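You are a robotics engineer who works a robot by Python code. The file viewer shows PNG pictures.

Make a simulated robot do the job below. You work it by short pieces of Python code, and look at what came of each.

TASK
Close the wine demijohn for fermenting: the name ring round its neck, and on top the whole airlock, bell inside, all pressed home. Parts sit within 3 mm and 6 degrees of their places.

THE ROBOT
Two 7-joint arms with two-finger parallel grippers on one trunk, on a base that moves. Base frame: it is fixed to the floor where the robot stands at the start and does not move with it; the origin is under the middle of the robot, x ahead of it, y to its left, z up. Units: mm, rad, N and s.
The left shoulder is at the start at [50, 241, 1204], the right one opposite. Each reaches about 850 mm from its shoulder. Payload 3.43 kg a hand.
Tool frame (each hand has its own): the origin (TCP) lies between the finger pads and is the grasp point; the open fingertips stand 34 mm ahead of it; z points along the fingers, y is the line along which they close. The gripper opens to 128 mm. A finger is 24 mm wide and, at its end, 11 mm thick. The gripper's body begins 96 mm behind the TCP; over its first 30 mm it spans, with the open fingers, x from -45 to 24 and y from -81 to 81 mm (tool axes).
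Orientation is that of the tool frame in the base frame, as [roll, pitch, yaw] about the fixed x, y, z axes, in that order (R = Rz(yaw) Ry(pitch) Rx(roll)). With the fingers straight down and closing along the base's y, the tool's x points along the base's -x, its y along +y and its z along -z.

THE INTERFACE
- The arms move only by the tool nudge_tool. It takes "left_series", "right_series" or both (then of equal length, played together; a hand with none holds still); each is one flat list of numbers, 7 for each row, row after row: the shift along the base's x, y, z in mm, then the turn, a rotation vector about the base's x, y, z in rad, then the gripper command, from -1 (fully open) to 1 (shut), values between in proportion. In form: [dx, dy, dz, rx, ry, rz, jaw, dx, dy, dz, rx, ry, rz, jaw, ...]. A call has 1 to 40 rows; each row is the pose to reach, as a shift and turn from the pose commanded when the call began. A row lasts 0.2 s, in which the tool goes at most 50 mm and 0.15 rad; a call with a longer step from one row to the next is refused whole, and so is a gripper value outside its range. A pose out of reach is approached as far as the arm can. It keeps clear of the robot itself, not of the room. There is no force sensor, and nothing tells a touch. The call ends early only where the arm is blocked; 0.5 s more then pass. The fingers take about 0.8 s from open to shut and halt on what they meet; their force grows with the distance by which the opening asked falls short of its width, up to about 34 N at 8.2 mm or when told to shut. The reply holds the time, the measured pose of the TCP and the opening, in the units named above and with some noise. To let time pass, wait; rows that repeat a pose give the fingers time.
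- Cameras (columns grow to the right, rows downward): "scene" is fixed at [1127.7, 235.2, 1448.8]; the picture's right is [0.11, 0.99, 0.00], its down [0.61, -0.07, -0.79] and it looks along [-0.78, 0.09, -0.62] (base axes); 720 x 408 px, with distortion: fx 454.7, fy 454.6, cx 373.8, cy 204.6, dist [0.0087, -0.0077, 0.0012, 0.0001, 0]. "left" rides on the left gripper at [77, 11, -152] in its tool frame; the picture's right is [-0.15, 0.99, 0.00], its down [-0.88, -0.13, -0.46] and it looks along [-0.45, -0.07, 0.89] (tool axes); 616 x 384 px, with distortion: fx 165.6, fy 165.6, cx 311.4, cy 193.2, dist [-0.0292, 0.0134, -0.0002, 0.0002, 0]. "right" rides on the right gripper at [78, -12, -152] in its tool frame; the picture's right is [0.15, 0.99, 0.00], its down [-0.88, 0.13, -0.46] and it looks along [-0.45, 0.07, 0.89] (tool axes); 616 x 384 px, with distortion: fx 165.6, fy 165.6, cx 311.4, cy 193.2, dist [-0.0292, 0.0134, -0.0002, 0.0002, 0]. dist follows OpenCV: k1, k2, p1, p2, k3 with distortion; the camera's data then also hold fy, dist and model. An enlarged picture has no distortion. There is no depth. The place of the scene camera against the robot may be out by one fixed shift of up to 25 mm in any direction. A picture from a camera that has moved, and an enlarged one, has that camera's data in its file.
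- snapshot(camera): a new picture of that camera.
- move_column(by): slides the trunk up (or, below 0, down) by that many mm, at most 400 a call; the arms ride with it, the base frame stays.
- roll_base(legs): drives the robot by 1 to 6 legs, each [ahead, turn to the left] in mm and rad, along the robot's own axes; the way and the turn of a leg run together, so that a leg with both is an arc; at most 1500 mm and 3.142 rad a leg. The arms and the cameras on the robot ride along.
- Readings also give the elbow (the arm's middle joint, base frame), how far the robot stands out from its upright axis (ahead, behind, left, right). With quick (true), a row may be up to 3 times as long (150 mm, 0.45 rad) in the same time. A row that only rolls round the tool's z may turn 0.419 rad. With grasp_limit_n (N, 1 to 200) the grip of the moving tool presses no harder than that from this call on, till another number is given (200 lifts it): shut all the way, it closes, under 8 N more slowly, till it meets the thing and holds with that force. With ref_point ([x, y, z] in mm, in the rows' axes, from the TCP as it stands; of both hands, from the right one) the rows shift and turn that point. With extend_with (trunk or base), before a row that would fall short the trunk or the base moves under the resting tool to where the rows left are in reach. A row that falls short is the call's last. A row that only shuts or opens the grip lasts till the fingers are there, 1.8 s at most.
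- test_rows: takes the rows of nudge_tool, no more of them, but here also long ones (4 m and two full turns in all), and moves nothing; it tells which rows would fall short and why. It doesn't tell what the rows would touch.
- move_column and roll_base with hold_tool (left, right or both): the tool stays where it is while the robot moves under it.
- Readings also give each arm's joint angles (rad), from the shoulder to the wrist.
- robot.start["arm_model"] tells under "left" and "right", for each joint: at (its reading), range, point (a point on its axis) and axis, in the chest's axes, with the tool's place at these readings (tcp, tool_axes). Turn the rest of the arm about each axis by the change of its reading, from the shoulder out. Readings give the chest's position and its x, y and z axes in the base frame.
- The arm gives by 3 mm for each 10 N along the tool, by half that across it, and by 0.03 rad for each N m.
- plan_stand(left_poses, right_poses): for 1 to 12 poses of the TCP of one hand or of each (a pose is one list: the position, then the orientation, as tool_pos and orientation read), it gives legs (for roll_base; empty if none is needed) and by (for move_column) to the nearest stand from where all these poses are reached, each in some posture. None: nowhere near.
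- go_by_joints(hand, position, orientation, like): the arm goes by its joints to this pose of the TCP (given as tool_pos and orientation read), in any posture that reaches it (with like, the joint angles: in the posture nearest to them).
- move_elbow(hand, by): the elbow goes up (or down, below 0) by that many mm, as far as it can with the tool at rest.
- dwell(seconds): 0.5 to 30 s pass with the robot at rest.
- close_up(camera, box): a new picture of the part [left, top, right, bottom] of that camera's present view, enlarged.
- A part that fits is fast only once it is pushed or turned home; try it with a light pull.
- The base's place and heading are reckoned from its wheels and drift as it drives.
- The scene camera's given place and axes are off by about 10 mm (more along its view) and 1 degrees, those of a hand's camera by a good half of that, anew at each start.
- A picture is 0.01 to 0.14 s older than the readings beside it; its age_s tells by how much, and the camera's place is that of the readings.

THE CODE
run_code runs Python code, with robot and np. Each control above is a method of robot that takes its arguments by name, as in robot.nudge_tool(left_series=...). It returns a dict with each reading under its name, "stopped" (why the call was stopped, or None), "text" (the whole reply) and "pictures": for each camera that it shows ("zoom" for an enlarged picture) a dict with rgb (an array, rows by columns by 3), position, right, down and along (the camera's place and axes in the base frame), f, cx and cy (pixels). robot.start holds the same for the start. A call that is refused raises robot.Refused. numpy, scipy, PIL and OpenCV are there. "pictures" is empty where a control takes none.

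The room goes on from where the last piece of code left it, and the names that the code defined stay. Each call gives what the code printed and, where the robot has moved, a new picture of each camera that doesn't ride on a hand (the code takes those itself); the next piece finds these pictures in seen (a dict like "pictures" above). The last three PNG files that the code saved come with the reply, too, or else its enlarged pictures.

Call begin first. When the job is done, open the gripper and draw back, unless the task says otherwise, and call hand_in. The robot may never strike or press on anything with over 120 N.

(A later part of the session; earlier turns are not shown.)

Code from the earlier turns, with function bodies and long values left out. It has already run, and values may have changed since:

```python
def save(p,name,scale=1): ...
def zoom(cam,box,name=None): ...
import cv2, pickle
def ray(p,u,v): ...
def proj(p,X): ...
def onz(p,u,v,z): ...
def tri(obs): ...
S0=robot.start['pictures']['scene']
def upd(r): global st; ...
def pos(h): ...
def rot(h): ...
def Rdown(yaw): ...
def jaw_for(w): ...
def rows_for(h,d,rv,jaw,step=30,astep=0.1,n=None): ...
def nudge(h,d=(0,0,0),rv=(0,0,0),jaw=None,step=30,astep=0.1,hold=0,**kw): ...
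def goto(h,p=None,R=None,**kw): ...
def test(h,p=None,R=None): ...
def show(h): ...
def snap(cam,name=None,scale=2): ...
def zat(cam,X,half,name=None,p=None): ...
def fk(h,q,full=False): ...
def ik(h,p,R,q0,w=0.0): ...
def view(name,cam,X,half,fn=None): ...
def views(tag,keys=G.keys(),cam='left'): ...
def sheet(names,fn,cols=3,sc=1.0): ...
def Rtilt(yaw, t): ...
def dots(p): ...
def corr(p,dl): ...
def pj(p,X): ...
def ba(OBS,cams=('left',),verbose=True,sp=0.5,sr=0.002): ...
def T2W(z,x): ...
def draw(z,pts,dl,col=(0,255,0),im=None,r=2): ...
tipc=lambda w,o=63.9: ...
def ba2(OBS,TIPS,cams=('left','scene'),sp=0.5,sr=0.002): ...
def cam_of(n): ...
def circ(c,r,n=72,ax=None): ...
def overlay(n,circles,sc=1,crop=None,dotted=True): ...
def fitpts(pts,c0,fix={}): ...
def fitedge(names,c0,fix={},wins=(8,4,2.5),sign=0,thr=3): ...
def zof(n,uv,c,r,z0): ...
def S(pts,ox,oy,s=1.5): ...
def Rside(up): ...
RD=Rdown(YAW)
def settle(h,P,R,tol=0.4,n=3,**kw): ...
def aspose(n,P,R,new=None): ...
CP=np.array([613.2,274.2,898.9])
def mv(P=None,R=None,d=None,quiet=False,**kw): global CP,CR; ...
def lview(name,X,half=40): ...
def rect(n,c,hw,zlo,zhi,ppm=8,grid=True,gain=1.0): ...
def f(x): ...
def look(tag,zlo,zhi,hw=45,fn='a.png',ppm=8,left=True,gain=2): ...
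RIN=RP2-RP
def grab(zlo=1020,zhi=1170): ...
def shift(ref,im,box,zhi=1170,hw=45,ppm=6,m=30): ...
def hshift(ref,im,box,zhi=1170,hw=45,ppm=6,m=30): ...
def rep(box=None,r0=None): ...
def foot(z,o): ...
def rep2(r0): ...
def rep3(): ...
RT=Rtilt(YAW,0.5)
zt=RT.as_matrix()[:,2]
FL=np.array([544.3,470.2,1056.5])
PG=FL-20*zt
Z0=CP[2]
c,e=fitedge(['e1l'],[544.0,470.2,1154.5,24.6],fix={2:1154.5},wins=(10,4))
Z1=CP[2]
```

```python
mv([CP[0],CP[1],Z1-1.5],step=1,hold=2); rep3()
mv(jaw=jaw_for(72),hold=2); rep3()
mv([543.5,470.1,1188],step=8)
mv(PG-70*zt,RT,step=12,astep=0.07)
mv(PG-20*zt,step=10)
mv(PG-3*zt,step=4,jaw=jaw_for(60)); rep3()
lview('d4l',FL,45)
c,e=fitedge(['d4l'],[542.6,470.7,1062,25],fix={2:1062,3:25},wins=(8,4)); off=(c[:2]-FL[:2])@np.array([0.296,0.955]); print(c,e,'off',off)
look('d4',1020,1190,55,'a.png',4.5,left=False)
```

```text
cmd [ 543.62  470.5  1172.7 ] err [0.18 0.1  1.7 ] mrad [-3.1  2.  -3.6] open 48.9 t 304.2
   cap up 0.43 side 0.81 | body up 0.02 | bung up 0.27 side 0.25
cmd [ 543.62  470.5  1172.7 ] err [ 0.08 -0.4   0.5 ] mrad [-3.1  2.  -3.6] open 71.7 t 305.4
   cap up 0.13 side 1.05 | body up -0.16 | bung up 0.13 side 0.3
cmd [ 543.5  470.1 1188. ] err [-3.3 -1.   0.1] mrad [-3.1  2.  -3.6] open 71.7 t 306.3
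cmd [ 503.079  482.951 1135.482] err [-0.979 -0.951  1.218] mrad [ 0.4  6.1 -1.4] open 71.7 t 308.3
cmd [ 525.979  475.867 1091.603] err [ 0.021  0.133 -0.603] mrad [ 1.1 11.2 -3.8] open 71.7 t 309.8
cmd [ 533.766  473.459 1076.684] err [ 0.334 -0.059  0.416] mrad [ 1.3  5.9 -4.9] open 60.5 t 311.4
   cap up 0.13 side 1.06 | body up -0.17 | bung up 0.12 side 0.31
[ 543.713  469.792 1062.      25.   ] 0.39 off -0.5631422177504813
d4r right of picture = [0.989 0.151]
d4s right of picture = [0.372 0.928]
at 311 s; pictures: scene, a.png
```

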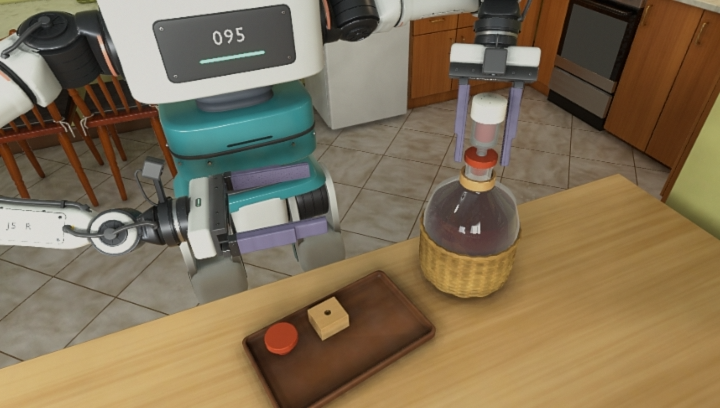

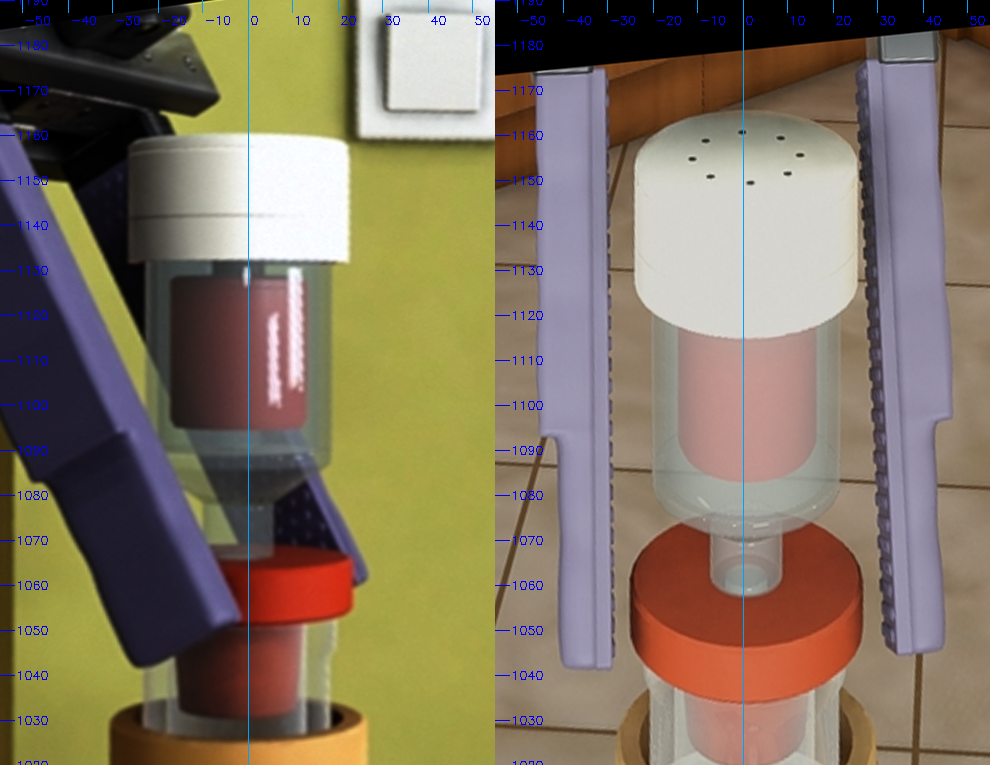

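```python
mv(d=[-0.2,-0.62,0],hold=1); Z0=CP[2]
mv(jaw=1.0,grasp_limit_n=200,hold=2); rep3()
for dz in (-3,-6,-9.5):
    mv([CP[0],CP[1],Z0+dz],step=1.5,hold=3); rep3()
for dz in (-1,1,2,2.8,3.5):
    mv([CP[0],CP[1],Z0+dz],step=1.5,hold=2)
    if rep3()>1.0: break
look('d5',1020,1180,45,'a.png',5,left=False)
```

```text
cmd [ 533.566  472.839 1076.684] err [0.034 1.061 0.116] mrad [ 1.   4.9 -4.9] open 60.5 t 311.9
cmd [ 533.566  472.839 1076.684] err [-0.366 -0.539 -0.784] mrad [ 1.   4.9 -4.9] open 50.1 t 313.3
   cap up 0.16 side 0.8 | body up -0.12 | bung up 0.16 side 0.16
cmd [ 533.566  472.839 1073.684] err [-0.466 -0.539  2.316] mrad [ 2.8  4.4 -3.8] open 50.1 t 314.4
   cap up 0.33 side 0.67 | body up 0.0 | bung up 0.31 side 0.13
cmd [ 533.566  472.839 1070.684] err [-0.566 -0.539  5.216] mrad [ 1.6 -2.6 -0.3] open 50.1 t 315.5
   cap up 0.32 side 0.61 | body up -0.01 | bung up 0.31 side 0.12
cmd [ 533.566  472.839 1067.184] err [-0.666 -0.539  8.616] mrad [-0.4 -6.1  3.2] open 50.1 t 316.8
   cap up 0.31 side 0.6 | body up -0.01 | bung up 0.31 side 0.12
cmd [ 533.566  472.839 1075.684] err [-0.466 -0.639  0.216] mrad [ 1.9  1.5 -1.8] open 50.1 t 318.5
   cap up 0.25 side 0.77 | body up -0.03 | bung up 0.28 side 0.14
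cmd [ 533.566  472.839 1077.684] err [-0.366 -0.639 -1.684] mrad [3.1 5.3 1.2] open 50.1 t 319.9
   cap up 0.25 side 0.78 | body up -0.03 | bung up 0.28 side 0.14
cmd [ 533.566  472.839 1078.684] err [-0.366 -0.639 -2.684] mrad [ 6.3  9.6 -0.9] open 50.0 t 320.6
   cap up 0.25 side 0.8 | body up -0.02 | bung up 0.28 side 0.15
cmd [ 533.566  472.839 1079.484] err [-0.266 -0.639 -3.484] mrad [ 6.8  8.3 -1.4] open 50.0 t 321.3
   cap up 0.25 side 0.8 | body up -0.02 | bung up 0.29 side 0.15
cmd [ 533.566  472.839 1080.184] err [-0.266 -0.639 -4.184] mrad [ 6.8  8.3 -1.4] open 50.0 t 322.0
   cap up 0.26 side 0.81 | body up -0.03 | bung up 0.29 side 0.15
d5r right of picture = [0.989 0.15 ]
d5s right of picture = [0.372 0.928]
at 322 s; pictures: scene, a.png
```

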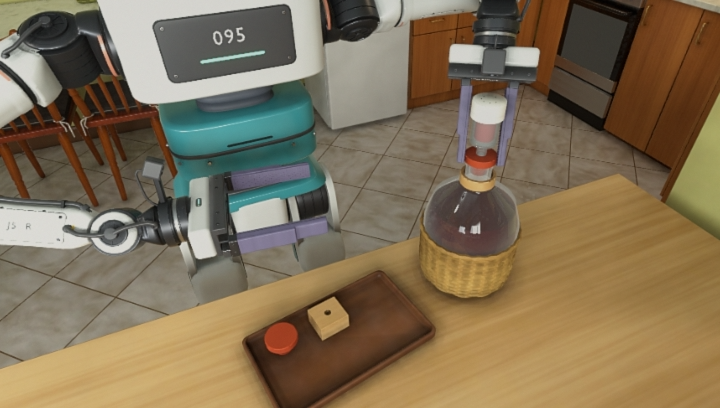

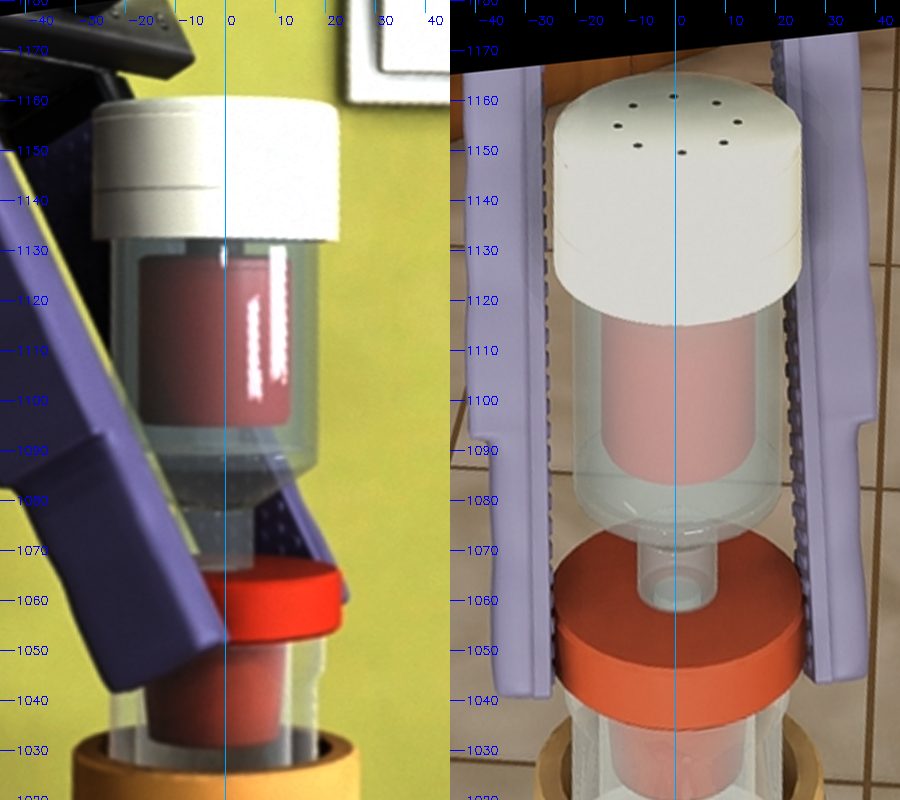

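```python
mv([CP[0],CP[1],Z0-3],step=1.5,hold=2); rep3()
mv([CP[0],CP[1],Z0-0.7],step=1.5,hold=1)
mv(jaw=jaw_for(80),hold=2); rep3()
mv(PG-80*zt,step=10)
mv([480,500,1200],step=15,jaw=-1.0); rep3()
mv([440,560,1200],Rdown(0.0),step=20,astep=0.08); show('left')
upd(robot.dwell(seconds=2)); rep3()
look('f1',995,1175,45,'a.png',5,left=False)
nudge('right',-RIN-[0,0,20]); show('right')
upd(robot.dwell(seconds=1)); rep3()
view('f2','scene',[544,470,1085],95,'b.png')
S1=snap('scene')
print('demijohn/tray check')
a=np.asarray(S0['rgb']).astype(np.uint8); b=np.asarray(S1['rgb']).astype(np.uint8)
sheet([cv2.resize(x[90:408,220:560],None,fx=2,fy=2) for x in (a,b)],'c.png',2)
```

```text
cmd [ 533.566  472.839 1073.684] err [-0.366 -0.639  2.316] mrad [ 6.   8.6 -0.9] open 50.0 t 323.5
   cap up 0.32 side 0.77 | body up -0.01 | bung up 0.3 side 0.15
cmd [ 533.566  472.839 1075.984] err [-0.366 -0.639  0.016] mrad [ 5.4  6.7 -0.9] open 50.0 t 324.2
cmd [ 533.566  472.839 1075.984] err [-0.366 -0.539 -0.084] mrad [ 5.4  6.7 -0.9] open 79.7 t 326.0
   cap up 0.3 side 0.7 | body up -0.0 | bung up 0.3 side 0.12
cmd [ 498.499  484.368 1144.258] err [-0.799  0.032  0.142] mrad [ 5.4  6.7 -0.9] open 79.7 t 328.1
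cmd [ 480.  500. 1200.] err [ 0.1 -0.9  1.2] mrad [-3.2  6.2 -0.3] open 127.5 t 329.5
   cap up 0.3 side 0.7 | body up -0.0 | bung up 0.31 side 0.11
cmd [ 440.  560. 1200.] err [ 0.5 -0.1  1.8] mrad [-2.6  0.  -3.6] open 127.5 t 334.2
left [ 440.5  559.9 1201.8] [-3.139  0.     3.138] open 127.5 q [0.215, 2.196, 0.089, 1.801, 2.251, -1.717, -0.061] elbow [144.7, 526.3, 1382.3] chest [263.8, 48.7, 1198.6]
   cap up 0.3 side 0.7 | body up -0.0 | bung up 0.31 side 0.11
f1r right of picture = [0.988 0.153]
f1s right of picture = [0.372 0.928]
right [ 635.7  -41.9 1046.4] [ 0.781 -1.567 -2.178] open 128.3 q [1.239, 1.58, -1.796, 2.059, 0.08, 0.984, -2.171] elbow [488.4, -459.2, 1192.0] chest [262.8, 48.3, 1198.7]
   cap up 0.3 side 0.7 | body up -0.0 | bung up 0.31 side 0.11
demijohn/tray check
at 339 s; pictures: scene, a.png, b.png, c.png
```

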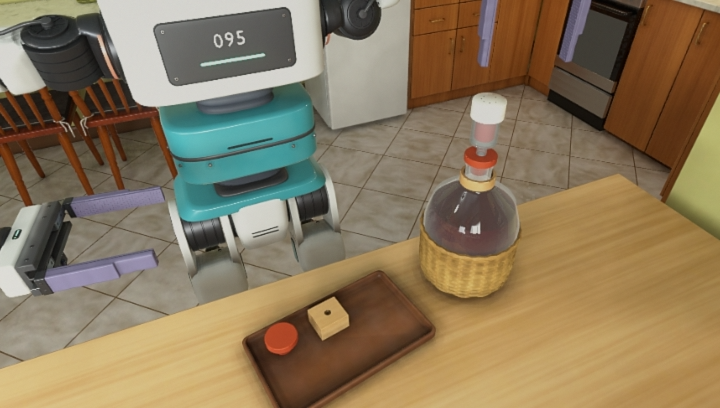

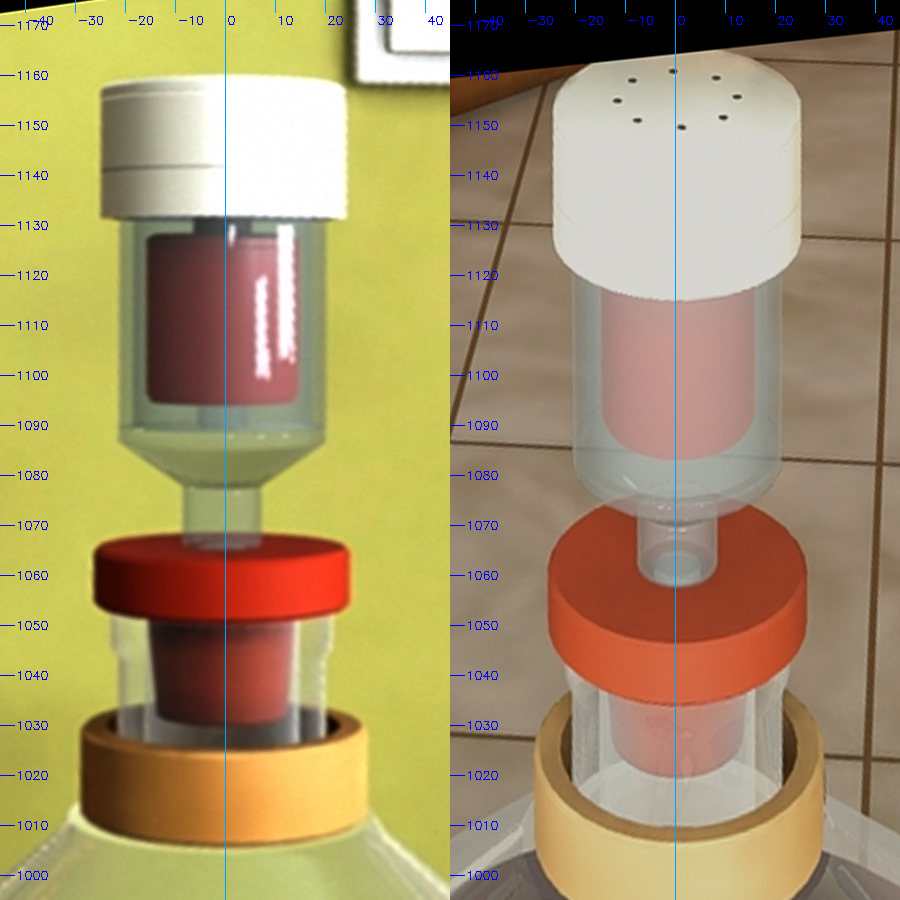

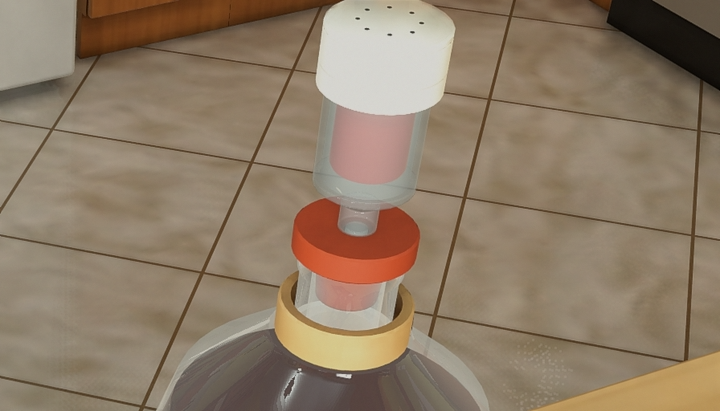

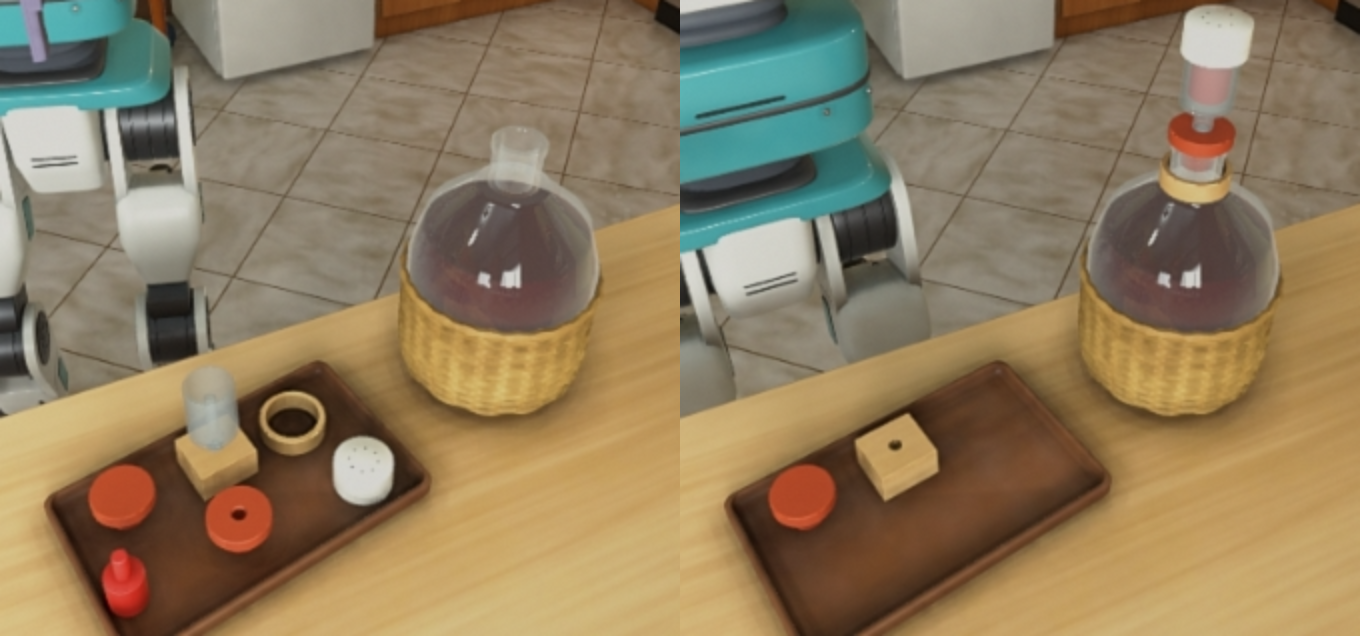

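Request:
hand_in()

```text
Handed in.
```

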